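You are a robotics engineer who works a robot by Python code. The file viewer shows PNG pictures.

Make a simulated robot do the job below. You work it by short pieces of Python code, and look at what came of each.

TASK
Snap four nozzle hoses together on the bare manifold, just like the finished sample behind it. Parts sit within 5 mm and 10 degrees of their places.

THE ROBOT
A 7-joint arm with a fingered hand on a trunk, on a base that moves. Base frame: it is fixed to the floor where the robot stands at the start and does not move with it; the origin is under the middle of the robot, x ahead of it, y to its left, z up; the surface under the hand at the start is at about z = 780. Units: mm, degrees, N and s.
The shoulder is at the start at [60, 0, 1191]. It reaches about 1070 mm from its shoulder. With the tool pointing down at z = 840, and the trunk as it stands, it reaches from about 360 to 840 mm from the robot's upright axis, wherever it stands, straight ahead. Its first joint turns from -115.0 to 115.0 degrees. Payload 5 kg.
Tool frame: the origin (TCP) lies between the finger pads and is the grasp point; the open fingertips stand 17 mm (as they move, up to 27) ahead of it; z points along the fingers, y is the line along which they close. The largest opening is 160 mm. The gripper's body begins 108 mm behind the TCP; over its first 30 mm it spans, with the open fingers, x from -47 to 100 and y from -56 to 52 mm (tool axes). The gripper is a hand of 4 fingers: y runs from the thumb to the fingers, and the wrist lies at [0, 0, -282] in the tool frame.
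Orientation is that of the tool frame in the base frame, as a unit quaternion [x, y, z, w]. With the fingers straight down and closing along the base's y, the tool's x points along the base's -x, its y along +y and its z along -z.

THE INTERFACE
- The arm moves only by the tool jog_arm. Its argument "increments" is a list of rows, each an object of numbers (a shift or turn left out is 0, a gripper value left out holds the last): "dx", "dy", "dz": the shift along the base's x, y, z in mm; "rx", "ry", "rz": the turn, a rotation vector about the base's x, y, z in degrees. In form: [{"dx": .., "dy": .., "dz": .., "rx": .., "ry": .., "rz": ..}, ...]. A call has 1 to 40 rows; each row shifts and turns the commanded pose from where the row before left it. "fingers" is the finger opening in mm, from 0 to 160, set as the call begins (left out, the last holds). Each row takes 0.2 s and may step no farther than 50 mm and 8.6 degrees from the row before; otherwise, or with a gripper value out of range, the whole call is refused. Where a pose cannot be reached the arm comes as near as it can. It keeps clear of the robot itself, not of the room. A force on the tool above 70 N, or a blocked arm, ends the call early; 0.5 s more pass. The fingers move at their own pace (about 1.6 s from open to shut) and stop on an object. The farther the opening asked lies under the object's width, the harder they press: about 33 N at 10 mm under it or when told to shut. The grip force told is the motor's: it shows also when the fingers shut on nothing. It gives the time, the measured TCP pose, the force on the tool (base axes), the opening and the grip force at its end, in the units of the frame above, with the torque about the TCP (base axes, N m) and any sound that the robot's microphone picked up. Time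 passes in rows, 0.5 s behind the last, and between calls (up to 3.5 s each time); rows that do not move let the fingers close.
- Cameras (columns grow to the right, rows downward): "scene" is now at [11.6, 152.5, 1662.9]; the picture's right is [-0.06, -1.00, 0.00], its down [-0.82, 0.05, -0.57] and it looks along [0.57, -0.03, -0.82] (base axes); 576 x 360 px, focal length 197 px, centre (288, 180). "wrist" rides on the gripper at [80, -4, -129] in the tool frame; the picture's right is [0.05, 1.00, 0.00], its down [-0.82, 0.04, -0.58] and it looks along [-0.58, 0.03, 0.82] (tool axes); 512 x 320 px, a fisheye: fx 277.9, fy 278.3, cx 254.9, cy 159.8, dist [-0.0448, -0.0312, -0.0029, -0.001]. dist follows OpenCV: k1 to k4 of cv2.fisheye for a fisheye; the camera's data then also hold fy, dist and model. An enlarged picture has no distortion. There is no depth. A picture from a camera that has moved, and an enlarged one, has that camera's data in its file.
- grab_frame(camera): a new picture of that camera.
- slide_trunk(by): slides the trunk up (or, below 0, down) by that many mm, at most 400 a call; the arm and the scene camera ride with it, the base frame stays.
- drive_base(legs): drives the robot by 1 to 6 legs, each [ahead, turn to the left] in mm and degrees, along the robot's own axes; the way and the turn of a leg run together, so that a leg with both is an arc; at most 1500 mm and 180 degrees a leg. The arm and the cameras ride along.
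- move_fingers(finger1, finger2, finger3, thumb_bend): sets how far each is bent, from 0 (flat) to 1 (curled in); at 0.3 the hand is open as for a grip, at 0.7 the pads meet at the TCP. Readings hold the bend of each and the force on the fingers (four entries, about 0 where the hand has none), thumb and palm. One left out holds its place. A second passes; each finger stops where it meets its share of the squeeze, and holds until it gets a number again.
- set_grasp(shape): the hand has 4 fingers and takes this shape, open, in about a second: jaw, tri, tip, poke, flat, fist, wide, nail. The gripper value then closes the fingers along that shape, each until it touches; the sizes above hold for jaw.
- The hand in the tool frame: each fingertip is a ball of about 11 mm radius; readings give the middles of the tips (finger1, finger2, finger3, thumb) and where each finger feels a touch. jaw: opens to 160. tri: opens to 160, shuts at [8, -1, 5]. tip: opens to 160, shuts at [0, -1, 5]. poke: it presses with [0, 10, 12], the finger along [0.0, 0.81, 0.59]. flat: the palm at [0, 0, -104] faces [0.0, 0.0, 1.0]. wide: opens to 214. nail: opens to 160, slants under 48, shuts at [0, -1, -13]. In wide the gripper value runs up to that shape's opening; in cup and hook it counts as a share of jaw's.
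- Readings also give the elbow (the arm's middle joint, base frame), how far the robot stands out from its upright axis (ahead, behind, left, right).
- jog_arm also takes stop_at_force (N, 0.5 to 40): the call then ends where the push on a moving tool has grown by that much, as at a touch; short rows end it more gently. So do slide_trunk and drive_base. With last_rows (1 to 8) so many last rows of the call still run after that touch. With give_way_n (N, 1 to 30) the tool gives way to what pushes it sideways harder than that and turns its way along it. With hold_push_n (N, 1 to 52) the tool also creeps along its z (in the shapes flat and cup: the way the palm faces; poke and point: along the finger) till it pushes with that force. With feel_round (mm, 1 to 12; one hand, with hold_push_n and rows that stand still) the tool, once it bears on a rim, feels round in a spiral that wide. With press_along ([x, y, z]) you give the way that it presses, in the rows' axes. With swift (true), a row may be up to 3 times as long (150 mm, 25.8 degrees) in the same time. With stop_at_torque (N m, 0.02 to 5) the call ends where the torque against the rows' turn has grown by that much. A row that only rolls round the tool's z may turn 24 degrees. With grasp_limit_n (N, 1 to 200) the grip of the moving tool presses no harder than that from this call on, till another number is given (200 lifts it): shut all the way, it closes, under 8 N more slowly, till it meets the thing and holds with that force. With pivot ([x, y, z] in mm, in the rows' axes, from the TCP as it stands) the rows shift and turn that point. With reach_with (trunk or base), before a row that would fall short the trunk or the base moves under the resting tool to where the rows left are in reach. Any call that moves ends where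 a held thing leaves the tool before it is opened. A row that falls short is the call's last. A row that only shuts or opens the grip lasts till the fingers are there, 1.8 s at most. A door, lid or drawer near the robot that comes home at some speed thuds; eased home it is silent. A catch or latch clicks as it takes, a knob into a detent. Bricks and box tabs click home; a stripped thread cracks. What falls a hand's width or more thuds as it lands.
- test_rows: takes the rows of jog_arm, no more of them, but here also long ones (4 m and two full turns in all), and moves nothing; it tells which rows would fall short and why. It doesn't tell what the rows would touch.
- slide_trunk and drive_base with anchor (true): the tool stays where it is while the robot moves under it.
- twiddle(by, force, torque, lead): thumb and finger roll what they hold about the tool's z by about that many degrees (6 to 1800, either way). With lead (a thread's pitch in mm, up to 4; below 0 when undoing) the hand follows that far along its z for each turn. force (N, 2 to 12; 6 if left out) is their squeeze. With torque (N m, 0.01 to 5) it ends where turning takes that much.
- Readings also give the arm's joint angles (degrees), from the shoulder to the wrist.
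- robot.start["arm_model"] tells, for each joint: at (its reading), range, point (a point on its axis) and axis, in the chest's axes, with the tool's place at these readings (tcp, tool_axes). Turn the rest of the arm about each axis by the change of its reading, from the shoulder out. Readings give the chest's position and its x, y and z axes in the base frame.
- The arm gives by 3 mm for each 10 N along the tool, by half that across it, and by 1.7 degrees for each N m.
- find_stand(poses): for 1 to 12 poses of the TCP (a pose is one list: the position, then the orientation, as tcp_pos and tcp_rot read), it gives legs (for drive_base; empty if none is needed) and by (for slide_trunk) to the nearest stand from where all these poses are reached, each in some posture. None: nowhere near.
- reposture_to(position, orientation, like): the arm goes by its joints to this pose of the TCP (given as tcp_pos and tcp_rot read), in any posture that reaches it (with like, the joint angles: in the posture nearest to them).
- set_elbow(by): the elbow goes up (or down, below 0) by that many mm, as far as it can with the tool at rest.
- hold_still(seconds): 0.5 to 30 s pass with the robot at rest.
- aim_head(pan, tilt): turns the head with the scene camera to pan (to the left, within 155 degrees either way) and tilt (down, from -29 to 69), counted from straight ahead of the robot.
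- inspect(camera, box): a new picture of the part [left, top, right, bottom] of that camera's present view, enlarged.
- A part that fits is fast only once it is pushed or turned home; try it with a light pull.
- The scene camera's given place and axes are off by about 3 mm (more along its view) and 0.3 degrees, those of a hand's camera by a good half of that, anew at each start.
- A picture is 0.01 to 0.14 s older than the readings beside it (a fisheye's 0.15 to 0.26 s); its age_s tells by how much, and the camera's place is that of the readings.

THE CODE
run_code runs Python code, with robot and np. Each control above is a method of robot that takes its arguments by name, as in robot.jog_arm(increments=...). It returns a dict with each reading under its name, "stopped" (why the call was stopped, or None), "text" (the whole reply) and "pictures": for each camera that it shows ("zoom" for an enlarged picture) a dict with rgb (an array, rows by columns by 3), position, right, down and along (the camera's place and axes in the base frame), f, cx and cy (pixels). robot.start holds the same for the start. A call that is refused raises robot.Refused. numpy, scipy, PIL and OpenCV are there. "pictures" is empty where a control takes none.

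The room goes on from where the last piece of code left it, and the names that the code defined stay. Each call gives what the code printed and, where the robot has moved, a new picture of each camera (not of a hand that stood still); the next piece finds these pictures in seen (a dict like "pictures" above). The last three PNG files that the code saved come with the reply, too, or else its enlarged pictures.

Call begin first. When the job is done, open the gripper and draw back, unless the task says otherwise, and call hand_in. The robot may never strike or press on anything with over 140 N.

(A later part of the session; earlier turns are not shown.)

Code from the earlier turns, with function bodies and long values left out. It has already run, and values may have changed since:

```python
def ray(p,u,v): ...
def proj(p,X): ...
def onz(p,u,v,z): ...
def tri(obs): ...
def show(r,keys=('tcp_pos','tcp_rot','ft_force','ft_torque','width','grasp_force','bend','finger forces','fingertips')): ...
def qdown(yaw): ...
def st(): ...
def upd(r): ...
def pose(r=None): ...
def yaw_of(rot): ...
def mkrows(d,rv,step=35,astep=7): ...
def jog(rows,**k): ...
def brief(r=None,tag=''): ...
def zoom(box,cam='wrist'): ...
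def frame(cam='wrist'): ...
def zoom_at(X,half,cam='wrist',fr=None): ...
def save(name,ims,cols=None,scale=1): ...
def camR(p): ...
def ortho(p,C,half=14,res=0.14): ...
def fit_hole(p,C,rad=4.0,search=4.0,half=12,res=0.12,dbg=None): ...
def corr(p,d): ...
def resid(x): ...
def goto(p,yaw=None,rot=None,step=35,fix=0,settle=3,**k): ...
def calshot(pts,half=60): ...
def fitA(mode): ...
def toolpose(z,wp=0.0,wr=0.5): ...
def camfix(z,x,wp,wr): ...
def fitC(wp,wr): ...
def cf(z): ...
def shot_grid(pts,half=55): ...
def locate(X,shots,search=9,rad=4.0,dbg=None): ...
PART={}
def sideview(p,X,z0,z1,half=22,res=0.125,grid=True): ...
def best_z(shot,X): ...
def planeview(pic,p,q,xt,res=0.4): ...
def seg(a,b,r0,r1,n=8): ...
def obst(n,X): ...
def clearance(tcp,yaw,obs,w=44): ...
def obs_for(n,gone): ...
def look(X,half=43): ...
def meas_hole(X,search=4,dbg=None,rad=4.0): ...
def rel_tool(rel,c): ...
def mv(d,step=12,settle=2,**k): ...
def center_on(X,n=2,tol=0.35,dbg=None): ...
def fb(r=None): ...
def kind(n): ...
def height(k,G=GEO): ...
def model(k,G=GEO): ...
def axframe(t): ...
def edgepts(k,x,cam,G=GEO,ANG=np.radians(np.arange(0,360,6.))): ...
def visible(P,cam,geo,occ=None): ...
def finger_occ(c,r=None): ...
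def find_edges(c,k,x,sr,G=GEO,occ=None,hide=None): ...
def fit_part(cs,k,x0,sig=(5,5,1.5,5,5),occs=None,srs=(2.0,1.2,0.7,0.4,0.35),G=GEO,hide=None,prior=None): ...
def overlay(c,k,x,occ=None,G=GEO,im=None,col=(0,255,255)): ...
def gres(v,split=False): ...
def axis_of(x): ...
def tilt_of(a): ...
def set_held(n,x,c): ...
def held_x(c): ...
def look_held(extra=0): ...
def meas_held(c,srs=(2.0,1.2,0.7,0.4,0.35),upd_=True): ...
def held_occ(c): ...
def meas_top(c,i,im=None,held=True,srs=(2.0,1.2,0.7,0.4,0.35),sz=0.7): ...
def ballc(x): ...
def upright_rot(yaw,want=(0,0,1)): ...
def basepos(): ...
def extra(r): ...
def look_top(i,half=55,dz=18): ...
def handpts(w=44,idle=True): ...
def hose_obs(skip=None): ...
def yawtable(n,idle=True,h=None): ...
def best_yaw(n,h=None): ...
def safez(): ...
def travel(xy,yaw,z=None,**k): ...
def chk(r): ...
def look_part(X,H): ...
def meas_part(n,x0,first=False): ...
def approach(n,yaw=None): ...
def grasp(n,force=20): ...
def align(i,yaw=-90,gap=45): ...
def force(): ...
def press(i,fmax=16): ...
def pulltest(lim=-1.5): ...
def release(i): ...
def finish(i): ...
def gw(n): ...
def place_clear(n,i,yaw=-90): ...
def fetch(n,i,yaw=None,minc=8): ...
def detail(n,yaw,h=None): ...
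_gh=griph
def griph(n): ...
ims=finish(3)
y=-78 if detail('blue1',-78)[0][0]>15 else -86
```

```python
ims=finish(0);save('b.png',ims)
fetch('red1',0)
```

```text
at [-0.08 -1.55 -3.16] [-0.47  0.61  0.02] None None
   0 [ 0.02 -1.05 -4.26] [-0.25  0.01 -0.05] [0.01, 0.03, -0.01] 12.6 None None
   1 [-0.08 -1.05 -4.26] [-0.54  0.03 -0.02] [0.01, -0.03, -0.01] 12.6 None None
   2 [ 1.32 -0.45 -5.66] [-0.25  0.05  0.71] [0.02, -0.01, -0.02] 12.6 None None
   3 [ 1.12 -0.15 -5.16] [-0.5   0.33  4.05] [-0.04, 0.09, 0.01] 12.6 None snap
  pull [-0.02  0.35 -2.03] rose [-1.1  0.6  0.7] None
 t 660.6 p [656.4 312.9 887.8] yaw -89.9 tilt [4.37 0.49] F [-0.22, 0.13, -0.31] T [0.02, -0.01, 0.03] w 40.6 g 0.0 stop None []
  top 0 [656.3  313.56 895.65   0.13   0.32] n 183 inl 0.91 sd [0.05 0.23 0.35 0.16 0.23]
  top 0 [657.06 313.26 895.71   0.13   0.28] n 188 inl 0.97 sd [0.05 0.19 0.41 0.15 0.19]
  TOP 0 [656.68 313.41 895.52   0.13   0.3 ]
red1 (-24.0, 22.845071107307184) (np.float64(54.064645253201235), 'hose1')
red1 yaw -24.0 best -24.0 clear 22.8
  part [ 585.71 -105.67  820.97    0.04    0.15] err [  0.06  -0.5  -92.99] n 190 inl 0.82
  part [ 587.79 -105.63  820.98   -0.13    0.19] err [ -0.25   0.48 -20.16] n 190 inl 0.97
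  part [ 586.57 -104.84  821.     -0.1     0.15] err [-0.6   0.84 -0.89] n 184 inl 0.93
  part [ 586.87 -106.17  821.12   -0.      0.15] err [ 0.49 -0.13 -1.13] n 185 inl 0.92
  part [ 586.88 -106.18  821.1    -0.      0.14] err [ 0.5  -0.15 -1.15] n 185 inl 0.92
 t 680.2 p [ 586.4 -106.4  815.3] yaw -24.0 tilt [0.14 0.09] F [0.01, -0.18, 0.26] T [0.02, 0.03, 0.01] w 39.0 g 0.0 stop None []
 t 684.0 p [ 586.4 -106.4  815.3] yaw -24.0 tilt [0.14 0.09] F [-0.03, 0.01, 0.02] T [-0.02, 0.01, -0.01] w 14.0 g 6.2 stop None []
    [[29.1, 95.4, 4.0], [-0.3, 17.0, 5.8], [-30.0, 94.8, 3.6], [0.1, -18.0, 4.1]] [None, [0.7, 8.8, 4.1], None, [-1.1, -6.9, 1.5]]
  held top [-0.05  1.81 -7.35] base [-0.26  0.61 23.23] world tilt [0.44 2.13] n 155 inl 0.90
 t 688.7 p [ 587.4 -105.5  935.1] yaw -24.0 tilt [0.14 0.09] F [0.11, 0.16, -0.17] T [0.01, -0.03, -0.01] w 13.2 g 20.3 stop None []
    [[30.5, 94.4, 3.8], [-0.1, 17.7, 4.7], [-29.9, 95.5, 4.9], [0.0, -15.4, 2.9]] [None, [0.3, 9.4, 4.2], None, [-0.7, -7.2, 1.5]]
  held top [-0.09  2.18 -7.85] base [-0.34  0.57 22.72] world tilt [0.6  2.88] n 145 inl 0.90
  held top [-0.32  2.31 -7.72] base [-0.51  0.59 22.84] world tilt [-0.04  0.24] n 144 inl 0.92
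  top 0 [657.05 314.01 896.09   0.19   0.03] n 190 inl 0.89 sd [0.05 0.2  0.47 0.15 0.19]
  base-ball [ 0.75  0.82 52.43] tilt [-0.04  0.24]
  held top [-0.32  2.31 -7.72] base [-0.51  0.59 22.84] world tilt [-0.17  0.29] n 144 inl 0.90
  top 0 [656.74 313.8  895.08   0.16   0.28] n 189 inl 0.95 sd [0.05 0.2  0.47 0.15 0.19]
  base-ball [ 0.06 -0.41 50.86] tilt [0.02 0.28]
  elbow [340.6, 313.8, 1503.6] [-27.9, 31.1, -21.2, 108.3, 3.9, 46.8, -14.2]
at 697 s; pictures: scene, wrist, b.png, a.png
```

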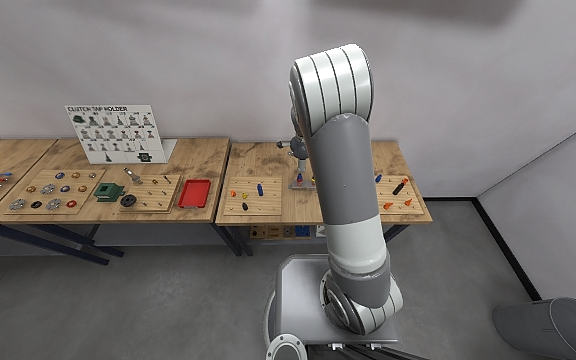

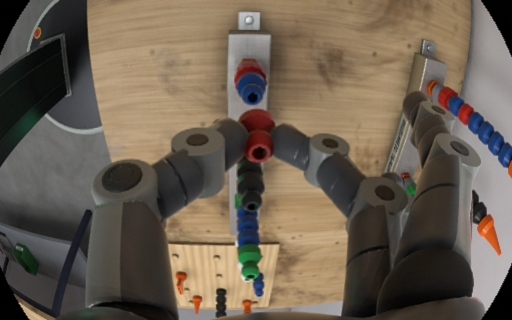

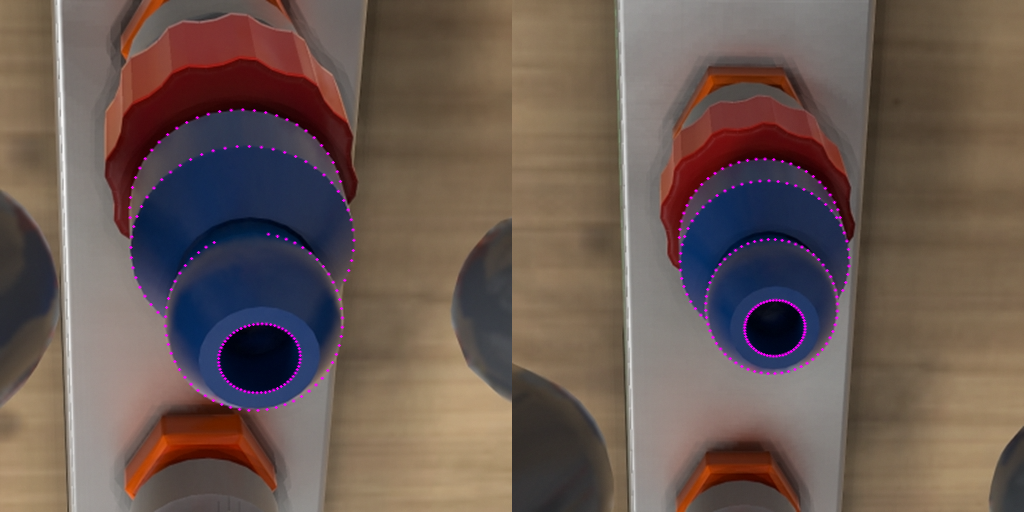

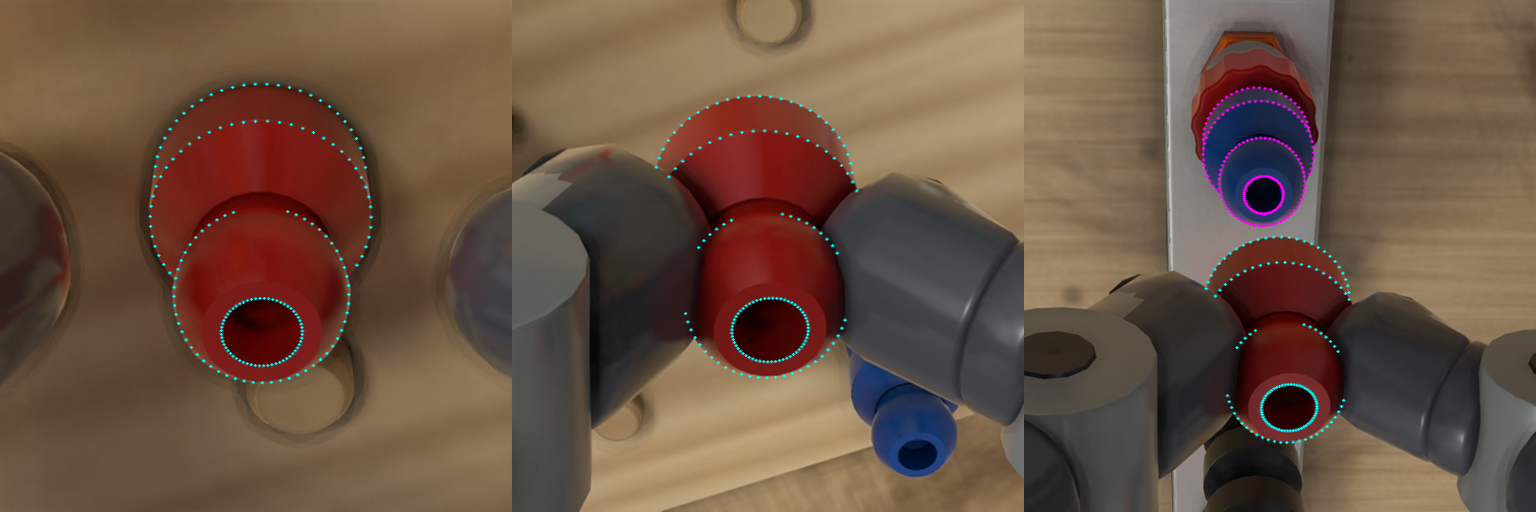

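```python
ims=finish(0);save('b.png',ims)
def griph(n): return 20.3 if n=='yel1' else (19.0 if kind(n)==1 else _gh(n))
fetch('yel1',1)
```

```text
at [ 0.86 -0.11 -3.34] [ 0.16 -0.08  0.04] None None
   0 [ 0.76 -0.11 -3.34] [-0.01 -0.12 -0.19] [0.01, 0.0, -0.01] 13.5 None None
   1 [ 0.26 -0.31 -4.94] [ 0.17 -0.03 -0.21] [-0.01, 0.0, 0.0] 13.5 None None
   2 [-0.04 -1.01 -4.54] [ 0.04 -0.32  0.95] [-0.03, 0.0, 0.0] 13.5 None None
   3 [ 0.06 -1.01 -4.74] [-0.06 -0.36  2.47] [0.0, 0.0, -0.03] 13.6 None None
   4 [-0.04 -1.31 -4.34] [-1.14 -1.21  6.41] [-0.02, 0.0, -0.03] 13.9 None snap
  pull [-0.09 -0.38 -1.51] rose [-0.3  1.1  1.2] None
 t 713.7 p [654.8 314.4 908. ] yaw -90.1 tilt [3.24 0.16] F [-0.06, -0.13, 0.18] T [0.04, 0.0, 0.0] w 41.0 g 0.1 stop None []
  top 0 [656.59 313.59 915.7    0.17   0.28] n 185 inl 0.94 sd [0.05 0.23 0.34 0.15 0.24]
  top 0 [657.45 312.58 915.43   0.21   0.22] n 189 inl 0.98 sd [0.05 0.2  0.42 0.15 0.2 ]
  TOP 0 [657.02 313.08 915.23   0.19   0.25]
yel1 (-114.0, 17.20756149386732) (np.float64(53.9858280082545), 'hose2')
yel1 yaw -114.0 best -114.0 clear 17.2
  part [590.03 592.35 820.8    0.13   0.32] err [  0.21  -0.43 -90.89] n 190 inl 0.85
  part [589.47 592.25 820.91   0.2    0.18] err [ -0.52   0.95 -21.85] n 189 inl 0.93
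  part [589.87 592.39 820.76   0.24   0.22] err [ 0.48 -0.22 -0.18] n 185 inl 0.95
  part [589.84 592.43 820.76   0.29   0.23] err [ 0.45 -0.17 -0.19] n 185 inl 0.94
  part [589.83 592.92 820.62   0.25   0.32] err [-0.69  0.42  0.27] n 187 inl 0.93
 t 732.6 p [590.3 592.6 814.5] yaw -114.2 tilt [-0.16  0.03] F [-0.08, -0.26, 0.37] T [-0.04, -0.01, 0.03] w 36.8 g 0.0 stop None []
 t 736.2 p [590.3 592.7 814.5] yaw -114.2 tilt [-0.16  0.03] F [-0.13, 0.08, -0.05] T [0.02, 0.0, 0.0] w 13.2 g 6.2 stop None []
    [[30.2, 102.5, 1.6], [0.1, 16.3, 6.0], [-30.7, 98.9, 2.6], [-0.1, -17.5, 4.0]] [None, [1.9, 9.3, 3.8], None, [-1.2, -8.1, 4.2]]
  held top [ 0.1   1.45 -7.33] base [-0.08 -0.75 23.2 ] world tilt [ 3.97 -1.42] n 154 inl 0.87
 t 741.1 p [590.5 591.3 933.4] yaw -114.2 tilt [-0.12  0.19] F [-0.01, -0.14, 0.03] T [0.0, 0.0, -0.03] w 13.0 g 20.0 stop None []
    [[29.4, 107.1, -1.0], [-0.6, 15.7, 6.0], [-29.5, 94.6, 4.4], [0.7, -17.0, 3.5]] [None, [1.2, 9.4, 3.9], None, [-1.3, -8.3, 2.6]]
  held top [ 0.22  1.48 -8.29] base [ 0.03 -0.53 22.25] world tilt [ 3.67 -1.34] n 149 inl 0.88
  held top [ 0.3   1.57 -8.42] base [ 0.11 -0.43 22.12] world tilt [ 0.28 -0.22] n 151 inl 0.91
  top 1 [657.5  238.22 934.73   0.23   0.22] n 300 inl 0.92 sd [0.04 0.18 0.44 0.07 0.09]
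  base-ball [ 0.16  1.86 52.17] tilt [ 0.28 -0.22]
  held top [ 0.3   1.57 -8.42] base [ 0.11 -0.43 22.12] world tilt [ 0.28 -0.24] n 152 inl 0.93
  top 1 [657.69 238.14 935.54   0.22   0.14] n 299 inl 0.92 sd [0.04 0.18 0.44 0.07 0.09]
  base-ball [ 0.31  0.17 52.76] tilt [ 0.25 -0.21]
  elbow [328.2, 273.5, 1522.4] [-20.1, 26.3, -22.1, 108.8, 1.2, 51.2, -23.0]
at 749 s; pictures: scene, wrist, b.png, a.png
```

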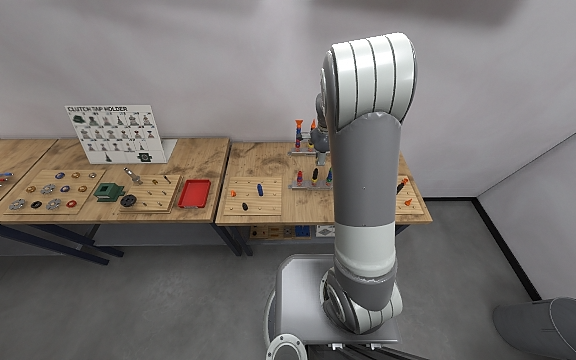

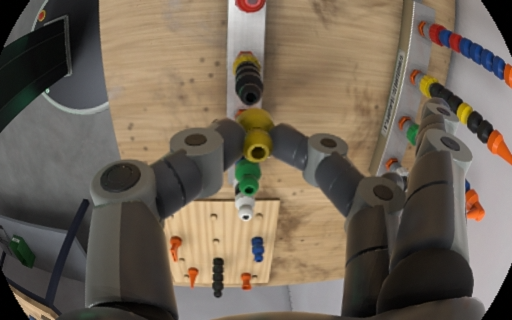

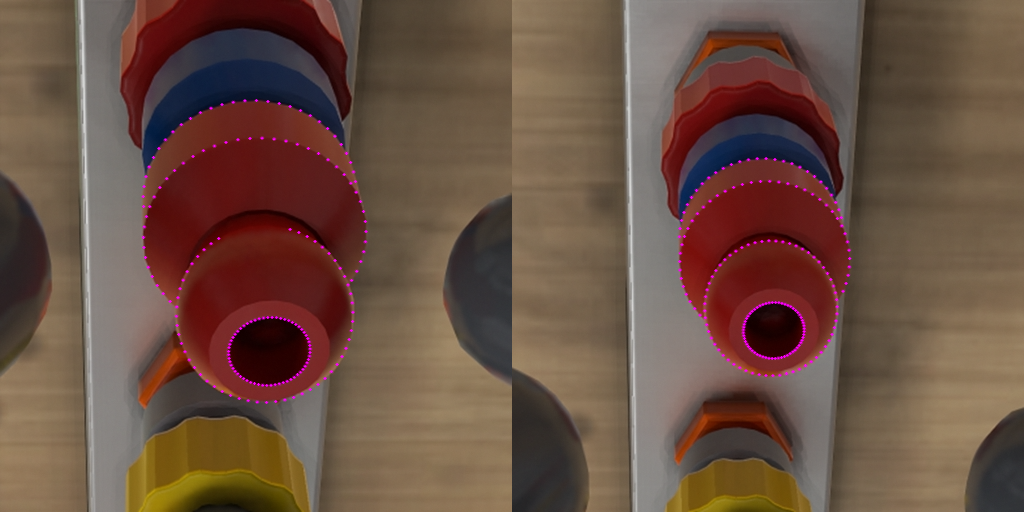

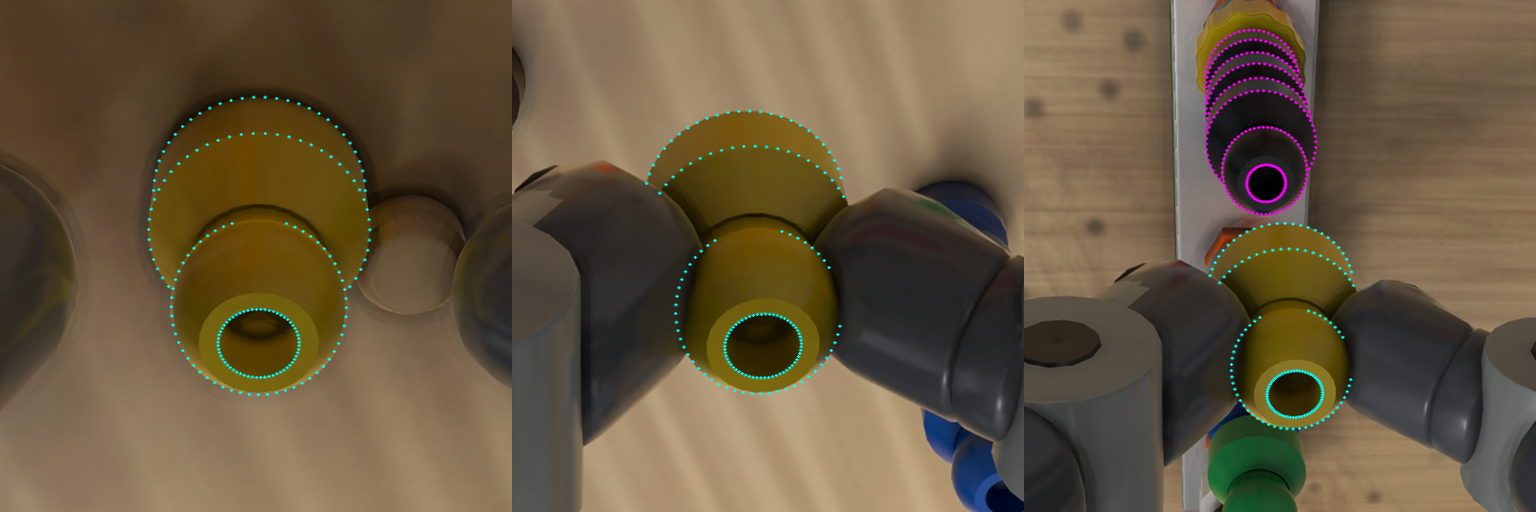

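```python
ims=finish(1);save('b.png',ims)
fetch('blk4',3)
```

```text
at [ 1.11 -0.03 -4.64] [ 0.07 -0.12 -0.11] None None
   0 [-0.49 -0.93 -5.54] [-0.17  0.06  0.12] [-0.01, 0.01, 0.01] 13.4 None None
   1 [-0.49 -0.83 -5.94] [-0.15 -0.3   1.66] [0.0, 0.02, 0.0] 13.1 None None
   2 [-0.49 -0.73 -6.04] [-0.06  0.06  2.66] [0.01, 0.01, -0.02] 13.1 None None
   3 [-0.79 -0.43 -5.64] [-0.74  0.54  6.49] [-0.03, 0.07, -0.01] 13.9 None snap
  pull [-0.23  0.63 -2.1 ] rose [1.5 0.2 0.9] None
 t 764.3 p [657.6 237.6 946.2] yaw -90.2 tilt [3.56 0.64] F [0.06, 0.16, 0.06] T [0.0, -0.02, 0.01] w 40.1 g 0.0 stop None []
  top 1 [658.11 238.33 955.09   0.09   0.48] n 185 inl 0.95 sd [0.05 0.22 0.34 0.15 0.23]
  top 1 [658.16 238.88 955.51   0.06   0.53] n 189 inl 0.98 sd [0.05 0.19 0.42 0.15 0.19]
  TOP 1 [658.13 238.61 955.21   0.08   0.51]
blk4 (-3.0, 21.973143066747305) (np.float64(56.32487300244671), 'hose2')
blk4 yaw -3.0 best -3.0 clear 22.0
  part [ 611.8  -180.31  880.62   -0.23    0.24] err [ -2.05  -2.51 -85.42] n 349 inl 0.93
  part [ 613.83 -180.53  881.15   -0.05    0.26] err [  0.09   0.75 -22.1 ] n 355 inl 0.95
  part [ 611.72 -179.17  880.63   -0.18    0.21] err [ 0.54 -0.22  0.09] n 352 inl 0.93
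  part [ 611.73 -179.2   880.61   -0.17    0.2 ] err [ 0.55 -0.25  0.06] n 353 inl 0.93
  part [ 612.65 -179.73  880.94   -0.1     0.23] err [-0.42 -0.22  0.11] n 354 inl 0.92
 t 783.4 p [ 613.3 -180.   818.6] yaw -3.2 tilt [-0.11  0.12] F [-0.2, 0.13, -0.06] T [-0.01, 0.01, 0.0] w 41.5 g 0.1 stop None []
 t 787.0 p [ 613.3 -180.   818.5] yaw -3.2 tilt [-0.11  0.12] F [0.08, 0.02, 0.02] T [-0.03, 0.04, 0.03] w 21.3 g 6.0 stop None []
    [[30.1, 100.0, 2.4], [0.3, 20.4, 5.5], [-29.8, 99.4, 2.8], [0.3, -23.2, 4.0]] [None, [1.1, 10.9, 6.3], None, [-1.0, -11.8, 4.3]]
  held top [  0.81   0.8  -62.71] base [ 0.37 -0.49 27.89] world tilt [-0.1   0.72] n 348 inl 0.94
 t 791.8 p [ 613.7 -181.7  934.4] yaw -3.2 tilt [-0.11  0.12] F [-0.17, 0.15, -0.03] T [-0.01, -0.02, -0.02] w 19.4 g 20.1 stop None []
    [[30.5, 96.2, 3.9], [0.8, 18.0, 5.2], [-30.4, 93.6, 3.8], [-0.5, -20.4, 3.8]] [None, [1.7, 11.6, 6.1], None, [-1.3, -12.4, 3.8]]
  held top [  0.86   1.85 -62.98] base [ 0.39 -0.18 27.6 ] world tilt [-0.04  1.19] n 343 inl 0.94
  held top [  0.6    1.99 -62.83] base [ 0.29 -0.13 27.75] world tilt [-0.02 -0.19] n 340 inl 0.94
  top 3 [661.12  88.37 915.45   0.2    0.14] n 178 inl 0.78 sd [0.05 0.2  0.51 0.18 0.19]
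  base-ball [ 1.29 -0.09 51.73] tilt [-0.02 -0.19]
  held top [  0.6    1.99 -62.83] base [ 0.29 -0.13 27.75] world tilt [-0.03 -0.18] n 339 inl 0.95
  top 3 [658.46  88.3  915.39   0.2    0.17] n 179 inl 0.78 sd [0.05 0.2  0.51 0.18 0.19]
  base-ball [ 0.39 -0.22 51.28] tilt [-0.03 -0.18]
  elbow [365.6, 224.6, 1500.0] [-6.6, 31.8, -26.3, 103.7, 4.7, 55.7, -43.9]
at 800 s; pictures: scene, wrist, b.png, a.png
```

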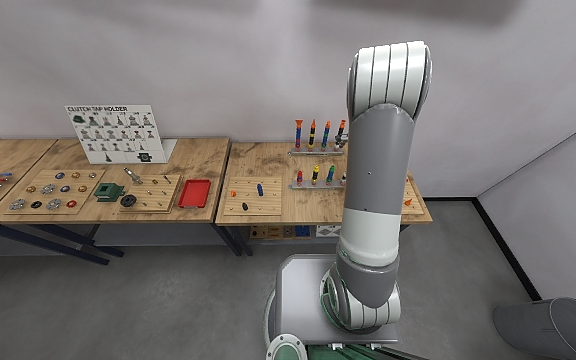

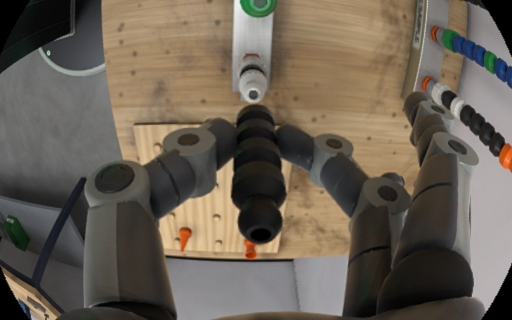

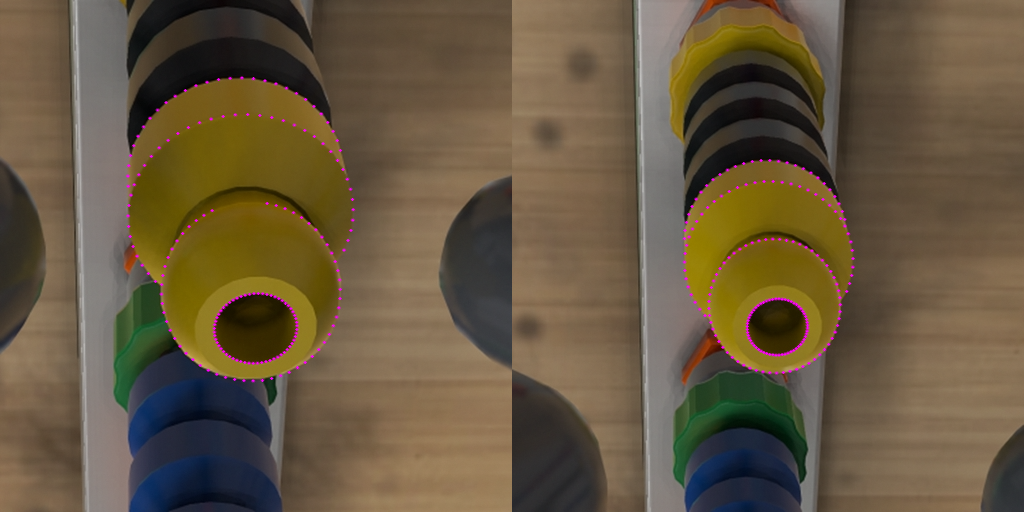

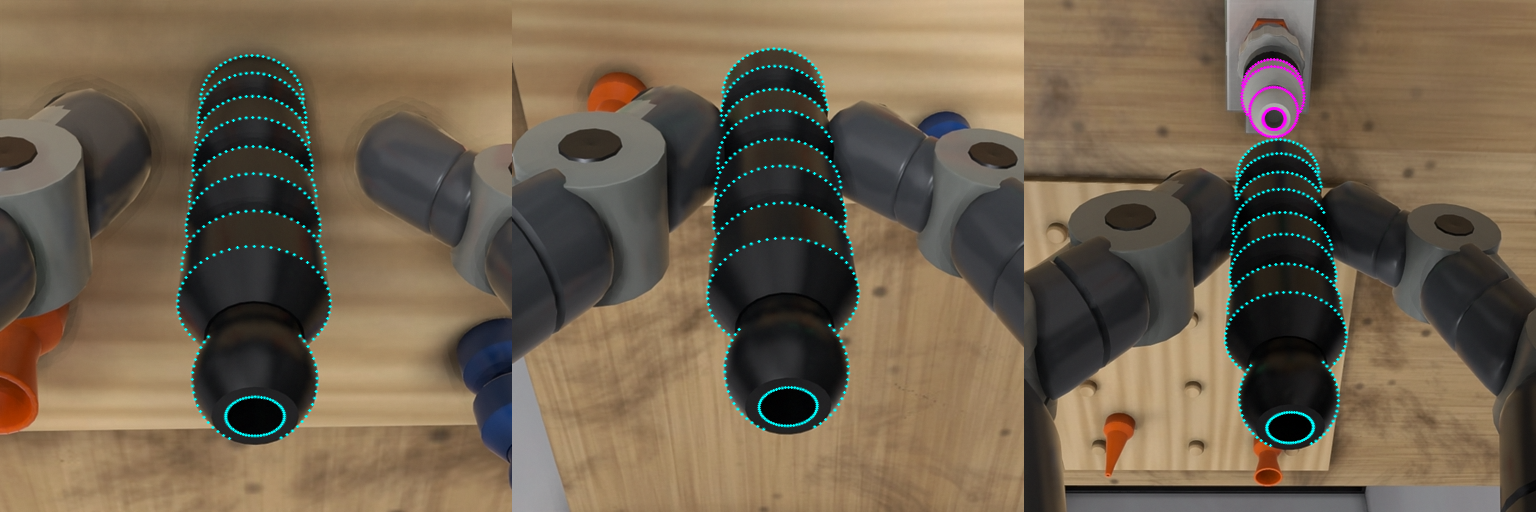

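```python
ims=finish(3);save('b.png',ims)
fetch('blue2',2)
```

```text
at [ 1.79 -0.72 -3.32] [ 0.29 -0.55 -0.19] None None
   0 [ 0.69 -0.62 -4.02] [-0.19  0.    0.16] [0.0, 0.02, -0.03] 19.4 None None
   1 [ 0.69 -0.62 -4.02] [0.05 0.06 0.  ] [-0.04, -0.01, -0.01] 19.4 None None
   2 [ 1.89  0.18 -5.52] [-0.07  0.   -0.32] [0.02, -0.03, -0.01] 19.4 None None
   3 [ 1.89  0.28 -6.02] [-0.26  0.29  1.62] [0.03, 0.01, 0.0] 19.4 None None
   4 [ 1.89  0.28 -6.02] [ 0.31 -0.06  2.78] [-0.02, 0.02, 0.03] 19.4 None None
   5 [ 1.99  0.08 -5.52] [-0.46 -0.31  6.11] [-0.02, 0.06, 0.01] 19.9 None snap
  pull [ 0.55 -0.35 -1.99] rose [-0.3 -0.1  0.5] None
 t 818.0 p [659.8  88.  932.8] yaw -89.8 tilt [1.38 0.41] F [-0.2, -0.06, -0.08] T [0.02, -0.01, 0.0] w 44.6 g 0.1 stop None []
  top 3 [660.84  88.49 995.     0.27   0.16] n 353 inl 0.97 sd [0.04 0.19 0.17 0.05 0.11]
  top 3 [660.09  88.39 994.9    0.23   0.24] n 351 inl 0.94 sd [0.04 0.17 0.38 0.05 0.07]
  TOP 3 [660.46  88.44 994.93   0.25   0.2 ]
blue2 (-90.0, 77.6935336873785) (np.float64(55.21832044739523), 'hose3')
blue2 yaw -90.0 best -90.0 clear 77.7
  part [ 693.03 -108.84  840.9     0.21    0.15] err [  1.01  -2.32 -85.63] n 245 inl 0.95
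  part [ 692.93 -109.18  840.73    0.18    0.17] err [  0.34   0.27 -22.64] n 245 inl 0.93
  part [ 692.57 -109.23  840.92    0.24    0.08] err [ 0.36  0.41 -0.84] n 243 inl 0.92
  part [ 693.38 -109.4   840.73    0.21    0.13] err [-0.31  0.17 -0.49] n 243 inl 0.91
 t 836.7 p [ 693.6 -109.5  819.1] yaw -90.2 tilt [-0.24 -0.08] F [-0.17, 0.09, 0.18] T [0.0, 0.0, 0.01] w 43.4 g 0.1 stop None []
 t 840.5 p [ 693.6 -109.5  819.1] yaw -90.2 tilt [-0.24 -0.08] F [0.09, -0.04, 0.07] T [0.03, 0.02, 0.0] w 21.3 g 6.0 stop None []
    [[30.1, 95.1, 4.3], [1.0, 19.8, 5.8], [-29.6, 93.9, 4.1], [0.0, -23.8, 4.1]] [None, [-0.3, 11.7, 5.8], None, [-1.5, -13.0, 3.4]]
  held top [  0.18   0.12 -21.84] base [ 0.17 -0.66 28.76] world tilt [1.1  0.15] n 236 inl 0.91
 t 845.2 p [ 693.4 -109.2  934.8] yaw -90.2 tilt [-0.24 -0.08] F [0.1, -0.1, -0.25] T [-0.01, 0.02, 0.01] w 20.0 g 20.0 stop None []
    [[30.1, 95.1, 4.3], [0.0, 18.9, 5.7], [-30.3, 93.6, 3.7], [-0.4, -22.3, 3.5]] [None, [0.2, 11.1, 5.9], None, [-0.9, -11.6, 3.0]]
  held top [  0.35   0.68 -22.46] base [ 0.19 -0.54 28.13] world tilt [1.61 0.38] n 229 inl 0.94
  held top [  0.21   0.82 -22.2 ] base [ 0.15 -0.57 28.39] world tilt [ 0.3  -0.05] n 228 inl 0.89
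  top 2 [658.65 163.83 954.65   0.23   0.22] n 180 inl 0.84 sd [0.04 0.21 0.51 0.17 0.2 ]
  base-ball [-0.92  1.6  51.36] tilt [ 0.3  -0.05]
  held top [  0.21   0.82 -22.2 ] base [ 0.15 -0.57 28.39] world tilt [ 0.27 -0.03] n 226 inl 0.88
  top 2 [659.2  162.47 954.96   0.23   0.21] n 184 inl 0.82 sd [0.04 0.2  0.51 0.17 0.19]
  base-ball [ 0.09 -0.33 51.13] tilt [ 0.3  -0.04]
  elbow [329.9, 254.6, 1522.9] [-15.5, 26.5, -26.7, 104.9, -0.6, 59.4, -33.7]
at 852 s; pictures: scene, wrist, b.png, a.png
```

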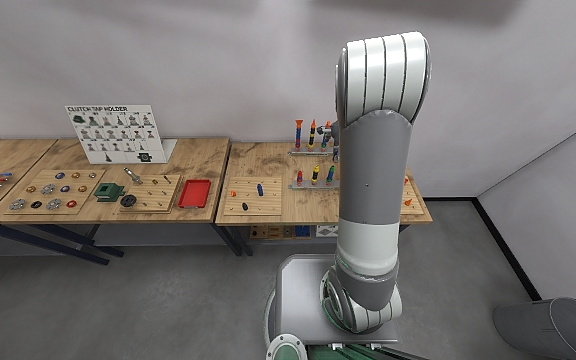

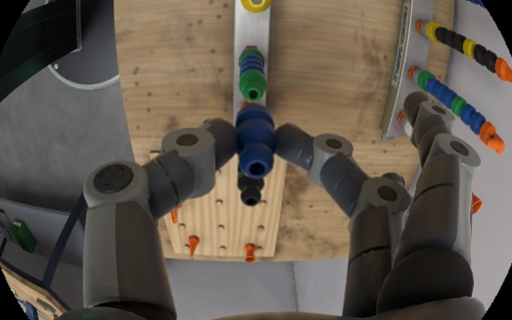

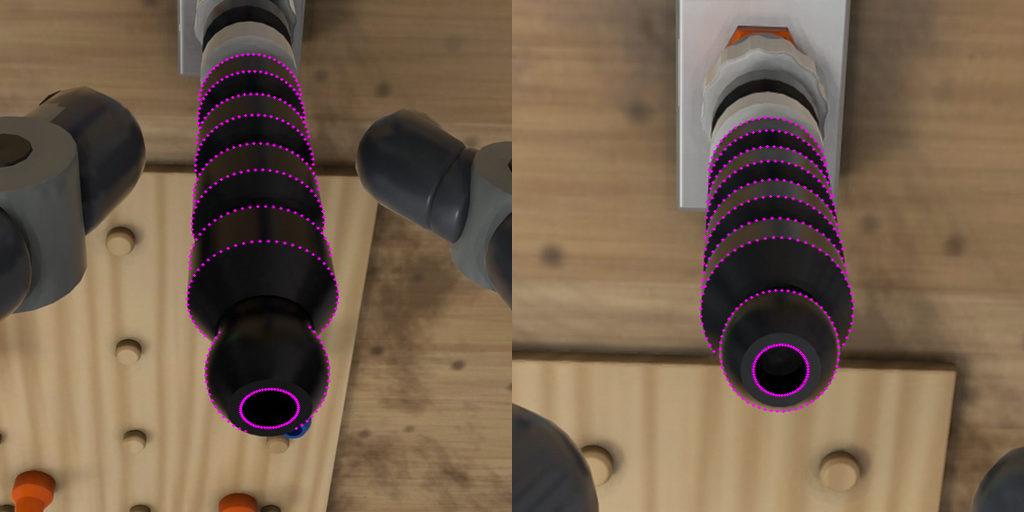

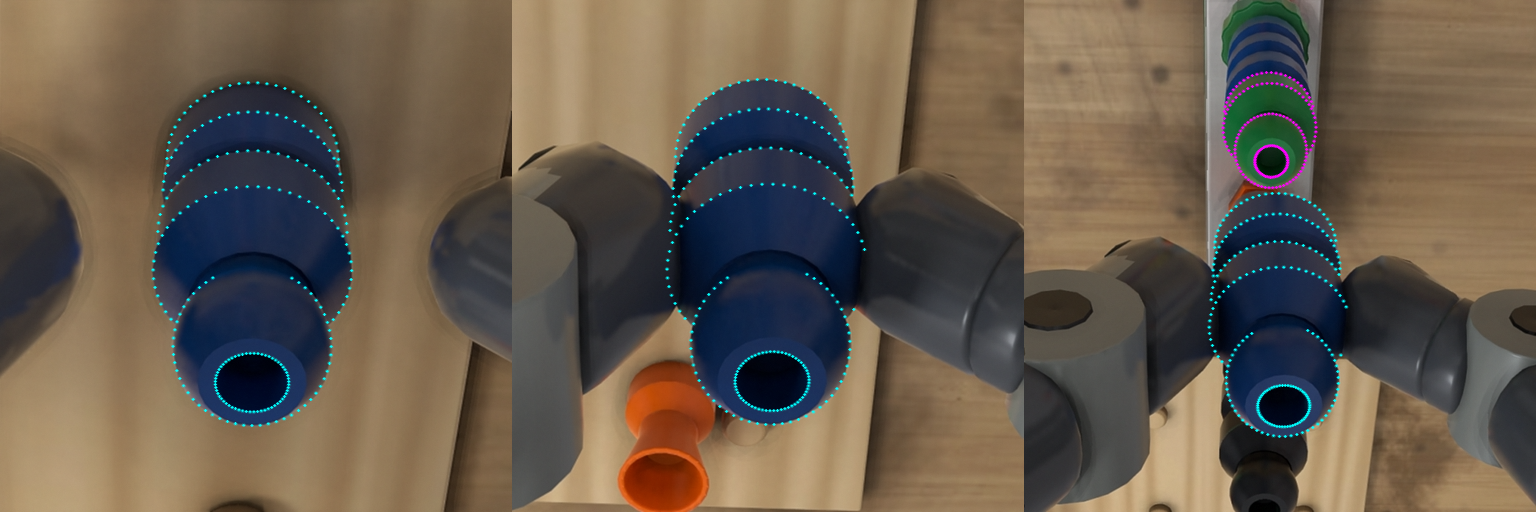

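```python
ims=finish(2);save('b.png',ims)
fetch('blk2',1)
```

```text
at [-0.31 -0.03 -3.37] [ 0.22 -0.09 -0.14] None None
   0 [-0.61  0.47 -2.87] [-0.03  0.18 -0.27] [0.02, 0.0, -0.04] 19.9 None None
   1 [-0.61  0.57 -2.77] [-0.03  0.24 -0.07] [0.02, -0.03, 0.03] 19.9 None None
   2 [ 0.39  1.77 -5.07] [ 0.04  0.32 -0.02] [0.0, 0.0, 0.0] 19.9 None None
   3 [-0.21  1.27 -5.77] [0.55 0.   1.81] [-0.01, -0.01, 0.01] 20.0 None None
   4 [-0.11  0.87 -5.77] [0.12 0.56 3.1 ] [-0.01, 0.01, -0.02] 20.0 None None
   5 [ 0.09  0.87 -5.27] [ 0.3  -0.33  6.66] [-0.03, -0.03, 0.01] 20.5 None snap
  pull [ 0.24 -0.24 -2.15] rose [-0.2  0.3  0.2] None
 t 869.8 p [658.7 163.3 971.6] yaw -90.2 tilt [1.22 0.08] F [0.02, -0.01, 0.17] T [0.01, -0.01, 0.01] w 45.4 g 0.1 stop None []
  top 2 [659.26 163.67 994.35   0.22   0.33] n 241 inl 0.95 sd [0.04 0.22 0.29 0.09 0.17]
  top 2 [658.36 164.71 995.1    0.26   0.31] n 245 inl 0.98 sd [0.04 0.19 0.42 0.09 0.13]
  TOP 2 [658.81 164.19 994.63   0.24   0.32]
blk2 (-180.0, 25.021108514066935) (np.float64(54.634819252050235), 'hose2')
blk2 yaw -180.0 best -180.0 clear 25.0
  part [523.21 578.24 841.02  -0.03  -0.23] err [ -2.47   1.09 -86.36] n 244 inl 0.95
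  part [523.31 578.28 841.01  -0.03  -0.22] err [  0.11  -0.12 -21.63] n 245 inl 0.91
  part [524.19 577.82 840.7    0.13  -0.27] err [ 0.5  -0.29  0.05] n 243 inl 0.91
  part [524.2  577.81 840.72   0.12  -0.27] err [ 0.5  -0.3  -0.01] n 243 inl 0.89
  part [523.07 577.19 840.72   0.12  -0.24] err [-0.62  0.53  0.03] n 243 inl 0.88
 t 889.8 p [523.8 577.  818.7] yaw -180.0 tilt [0.11 0.  ] F [-0.1, 0.13, -0.29] T [0.01, 0.01, 0.05] w 42.0 g 0.0 stop None []
 t 893.4 p [523.9 577.  818.6] yaw -180.0 tilt [0.11 0.  ] F [0.04, -0.07, -0.07] T [0.03, -0.01, 0.0] w 19.5 g 6.2 stop None []
    [[29.9, 93.9, 3.5], [-0.2, 18.1, 5.3], [-30.6, 95.6, 4.5], [-0.2, -25.2, 4.3]] [None, [-0.8, 10.5, 6.0], None, [-1.2, -13.8, 4.1]]
  held top [ -0.66  -1.51 -22.27] base [-0.84 -2.12 28.33] world tilt [ 0.1  -0.63] n 235 inl 0.88
 t 898.3 p [524.7 577.5 934.3] yaw -180.1 tilt [-0.34 -0.11] F [-0.07, -0.12, -0.21] T [-0.03, 0.02, 0.01] w 18.6 g 20.6 stop None []
    [[30.3, 95.1, 5.2], [-0.2, 18.1, 5.3], [-30.0, 94.8, 4.7], [0.3, -23.3, 3.3]] [None, [-0.7, 10.3, 6.1], None, [-2.2, -13.7, 3.8]]
  held top [ -0.75  -0.23 -22.91] base [-1.01 -1.9  27.67] world tilt [ 0.7  -1.78] n 224 inl 0.93
  held top [ -0.9   -0.16 -22.61] base [-1.04 -2.06 27.96] world tilt [-0.09 -0.03] n 227 inl 0.87
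  top 1 [658.24 239.35 955.22   0.11   0.18] n 187 inl 0.78 sd [0.04 0.21 0.52 0.17 0.2 ]
  base-ball [ 0.82  0.85 51.06] tilt [-0.09 -0.03]
  held top [ -0.9   -0.16 -22.61] base [-1.04 -2.06 27.96] world tilt [-0.09 -0.03] n 224 inl 0.88
  top 1 [658.23 239.45 955.26   0.09   0.21] n 187 inl 0.80 sd [0.04 0.21 0.51 0.17 0.2 ]
  base-ball [ 0.83  0.85 51.02] tilt [-0.09 -0.03]
  held top [ -0.9   -0.16 -22.61] base [-1.04 -2.06 27.96] world tilt [-0.07  0.01] n 225 inl 0.88
  top 1 [657.73 237.83 955.42   0.13   0.07] n 186 inl 0.80 sd [0.04 0.21 0.51 0.17 0.19]
  base-ball [-0.11  0.03 51.07] tilt [-0.05 -0.03]
  elbow [318.4, 280.3, 1524.9] [-23.8, 25.6, -26.4, 106.2, -0.5, 57.5, -24.6]
at 908 s; pictures: scene, wrist, b.png, a.png
```

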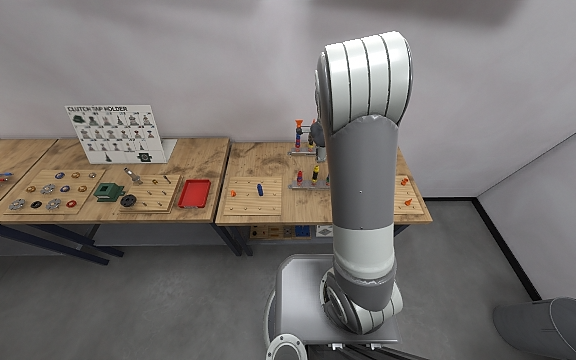

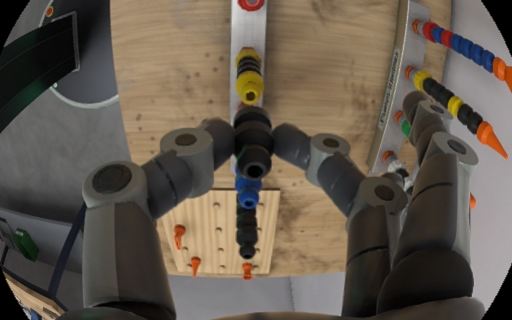

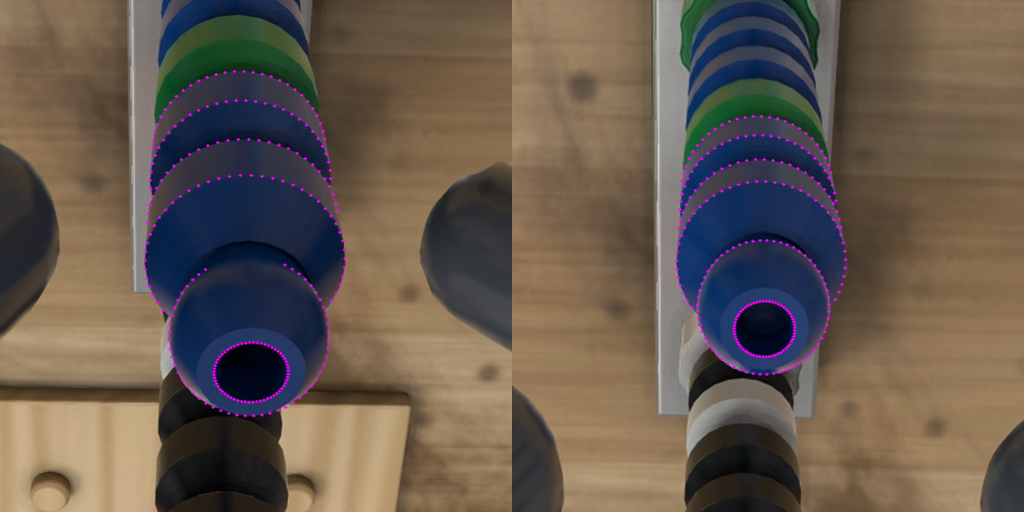

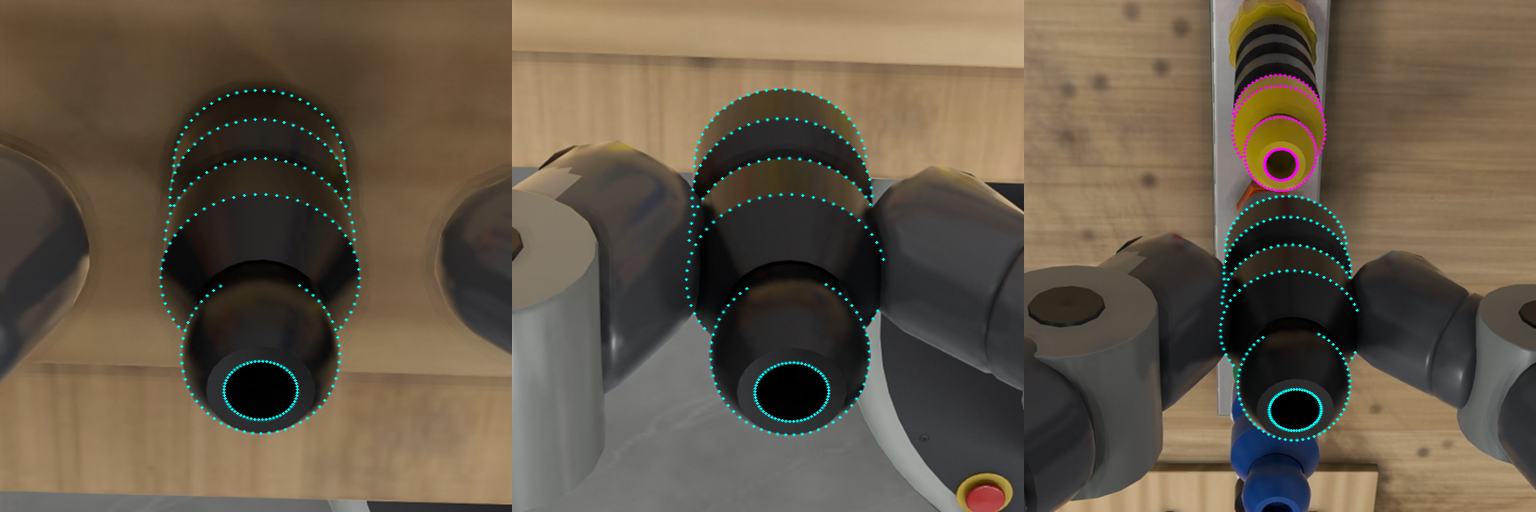

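```python
ims=finish(1);save('b.png',ims)
fetch('blue4',0)
```

```text
at [-0.21  0.93 -2.73] [ 0.2   0.04 -0.04] None None
   0 [ 0.09  0.63 -5.63] [-0.09  0.15 -0.15] [-0.03, -0.03, 0.01] 18.6 None None
   1 [ 0.09  0.33 -5.13] [0.05 0.11 0.36] [0.0, 0.02, 0.02] 18.6 None None
   2 [ 0.09  0.33 -5.13] [-0.19  0.08  0.74] [-0.02, 0.02, -0.01] 18.6 None None
   3 [-0.21  0.43 -5.33] [ 0.01 -0.04  2.33] [0.0, 0.01, 0.01] 18.8 None None
   4 [ 0.09  0.23 -4.73] [ 0.43 -0.26  6.7 ] [-0.01, 0.01, 0.0] 18.9 None snap
  pull [ 1.48 -0.2  -1.93] rose [-0.4 -0.7 -0.3] None
 t 924.0 p [658.4 240.1 972.4] yaw -89.5 tilt [2.19 0.25] F [0.58, -0.26, 0.0] T [-0.01, 0.0, 0.02] w 45.6 g 0.1 stop None []
  top 1 [658.72 238.98 995.17   0.11   0.2 ] n 242 inl 0.93 sd [0.04 0.23 0.3  0.1  0.17]
  top 1 [657.73 238.73 995.28   0.14   0.27] n 246 inl 0.96 sd [0.04 0.2  0.42 0.09 0.13]
  TOP 1 [658.22 238.86 995.12   0.12   0.23]
blue4 (-90.0, 110.66894088921194) (np.float64(49.41478895651848), 'hose1')
blue4 yaw -90.0 best -90.0 clear 110.7
  part [604.29 510.08 880.78   0.25   0.17] err [ -1.13  -0.6  -87.6 ] n 356 inl 0.91
  part [604.21 509.19 880.82   0.24   0.02] err [  0.61  -0.29 -22.39] n 357 inl 0.93
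  part [604.71 510.15 880.61   0.24   0.1 ] err [-0.38  0.61  0.5 ] n 355 inl 0.93
  part [604.31 510.63 880.29   0.23   0.11] err [-0.45 -0.46  0.75] n 359 inl 0.93
  part [605.31 509.03 880.83   0.22   0.05] err [0.47 0.24 0.64] n 357 inl 0.94
 t 943.4 p [604.6 508.6 818.2] yaw -90.5 tilt [-0.08 -0.08] F [0.13, -0.16, 0.26] T [-0.01, -0.04, -0.01] w 42.4 g 0.1 stop None []
 t 947.0 p [604.6 508.6 818.1] yaw -90.5 tilt [-0.08 -0.08] F [0.02, 0.02, 0.0] T [-0.01, 0.03, 0.0] w 21.5 g 5.9 stop None []
    [[30.0, 102.8, 1.9], [-0.5, 19.1, 6.1], [-30.8, 95.3, 4.8], [-0.2, -24.2, 3.4]] [None, [0.3, 11.0, 5.5], None, [-1.0, -13.4, 4.7]]
  held top [  0.22  -0.77 -63.31] base [ 0.33 -0.69 27.29] world tilt [0.01 0.09] n 352 inl 0.92
 t 952.3 p [603.8 510.8 935.7] yaw -90.5 tilt [-0.08 -0.08] F [0.14, 0.02, -0.27] T [0.04, -0.01, 0.01] w 19.6 g 19.9 stop None []
    [[30.6, 105.3, 0.3], [-0.5, 19.1, 6.1], [-30.8, 95.3, 4.8], [-0.4, -22.1, 2.2]] [None, [0.2, 10.9, 5.9], None, [-1.0, -11.5, 4.5]]
  held top [  0.29   1.67 -63.52] base [ 0.35 -0.71 27.06] world tilt [ 1.59 -0.01] n 347 inl 0.93
  held top [  0.34   1.77 -63.43] base [ 0.43 -0.77 27.14] world tilt [ 0.3  -0.08] n 346 inl 0.94
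  top 0 [656.11 313.74 914.23   0.13   0.25] n 183 inl 0.73 sd [0.05 0.22 0.53 0.19 0.23]
  base-ball [ 0.35 -1.06 51.28] tilt [ 0.3  -0.08]
  held top [  0.34   1.77 -63.43] base [ 0.43 -0.77 27.14] world tilt [ 0.29 -0.12] n 347 inl 0.93
  top 0 [657.11 312.47 914.54   0.19  -0.1 ] n 185 inl 0.71 sd [0.05 0.23 0.52 0.19 0.23]
  base-ball [ 0.44  0.45 52.08] tilt [ 0.29 -0.11]
  held top [  0.34   1.77 -63.43] base [ 0.43 -0.77 27.14] world tilt [ 0.32 -0.13] n 345 inl 0.93
  top 0 [656.72 313.85 914.3    0.14   0.15] n 180 inl 0.75 sd [0.05 0.23 0.53 0.19 0.23]
  base-ball [-0.38 -0.71 51.76] tilt [ 0.31 -0.13]
  held top [  0.34   1.77 -63.43] base [ 0.43 -0.77 27.14] world tilt [ 0.33 -0.11] n 348 inl 0.93
  top 0 [656.01 312.93 914.43   0.21  -0.09] n 183 inl 0.72 sd [0.05 0.23 0.53 0.19 0.23]
  base-ball [-0.33  0.76 52.31] tilt [ 0.33 -0.09]
  elbow [336.0, 313.4, 1508.5] [-28.9, 30.2, -23.1, 105.5, 1.4, 53.7, -16.0]
at 962 s; pictures: scene, wrist, b.png, a.png
```

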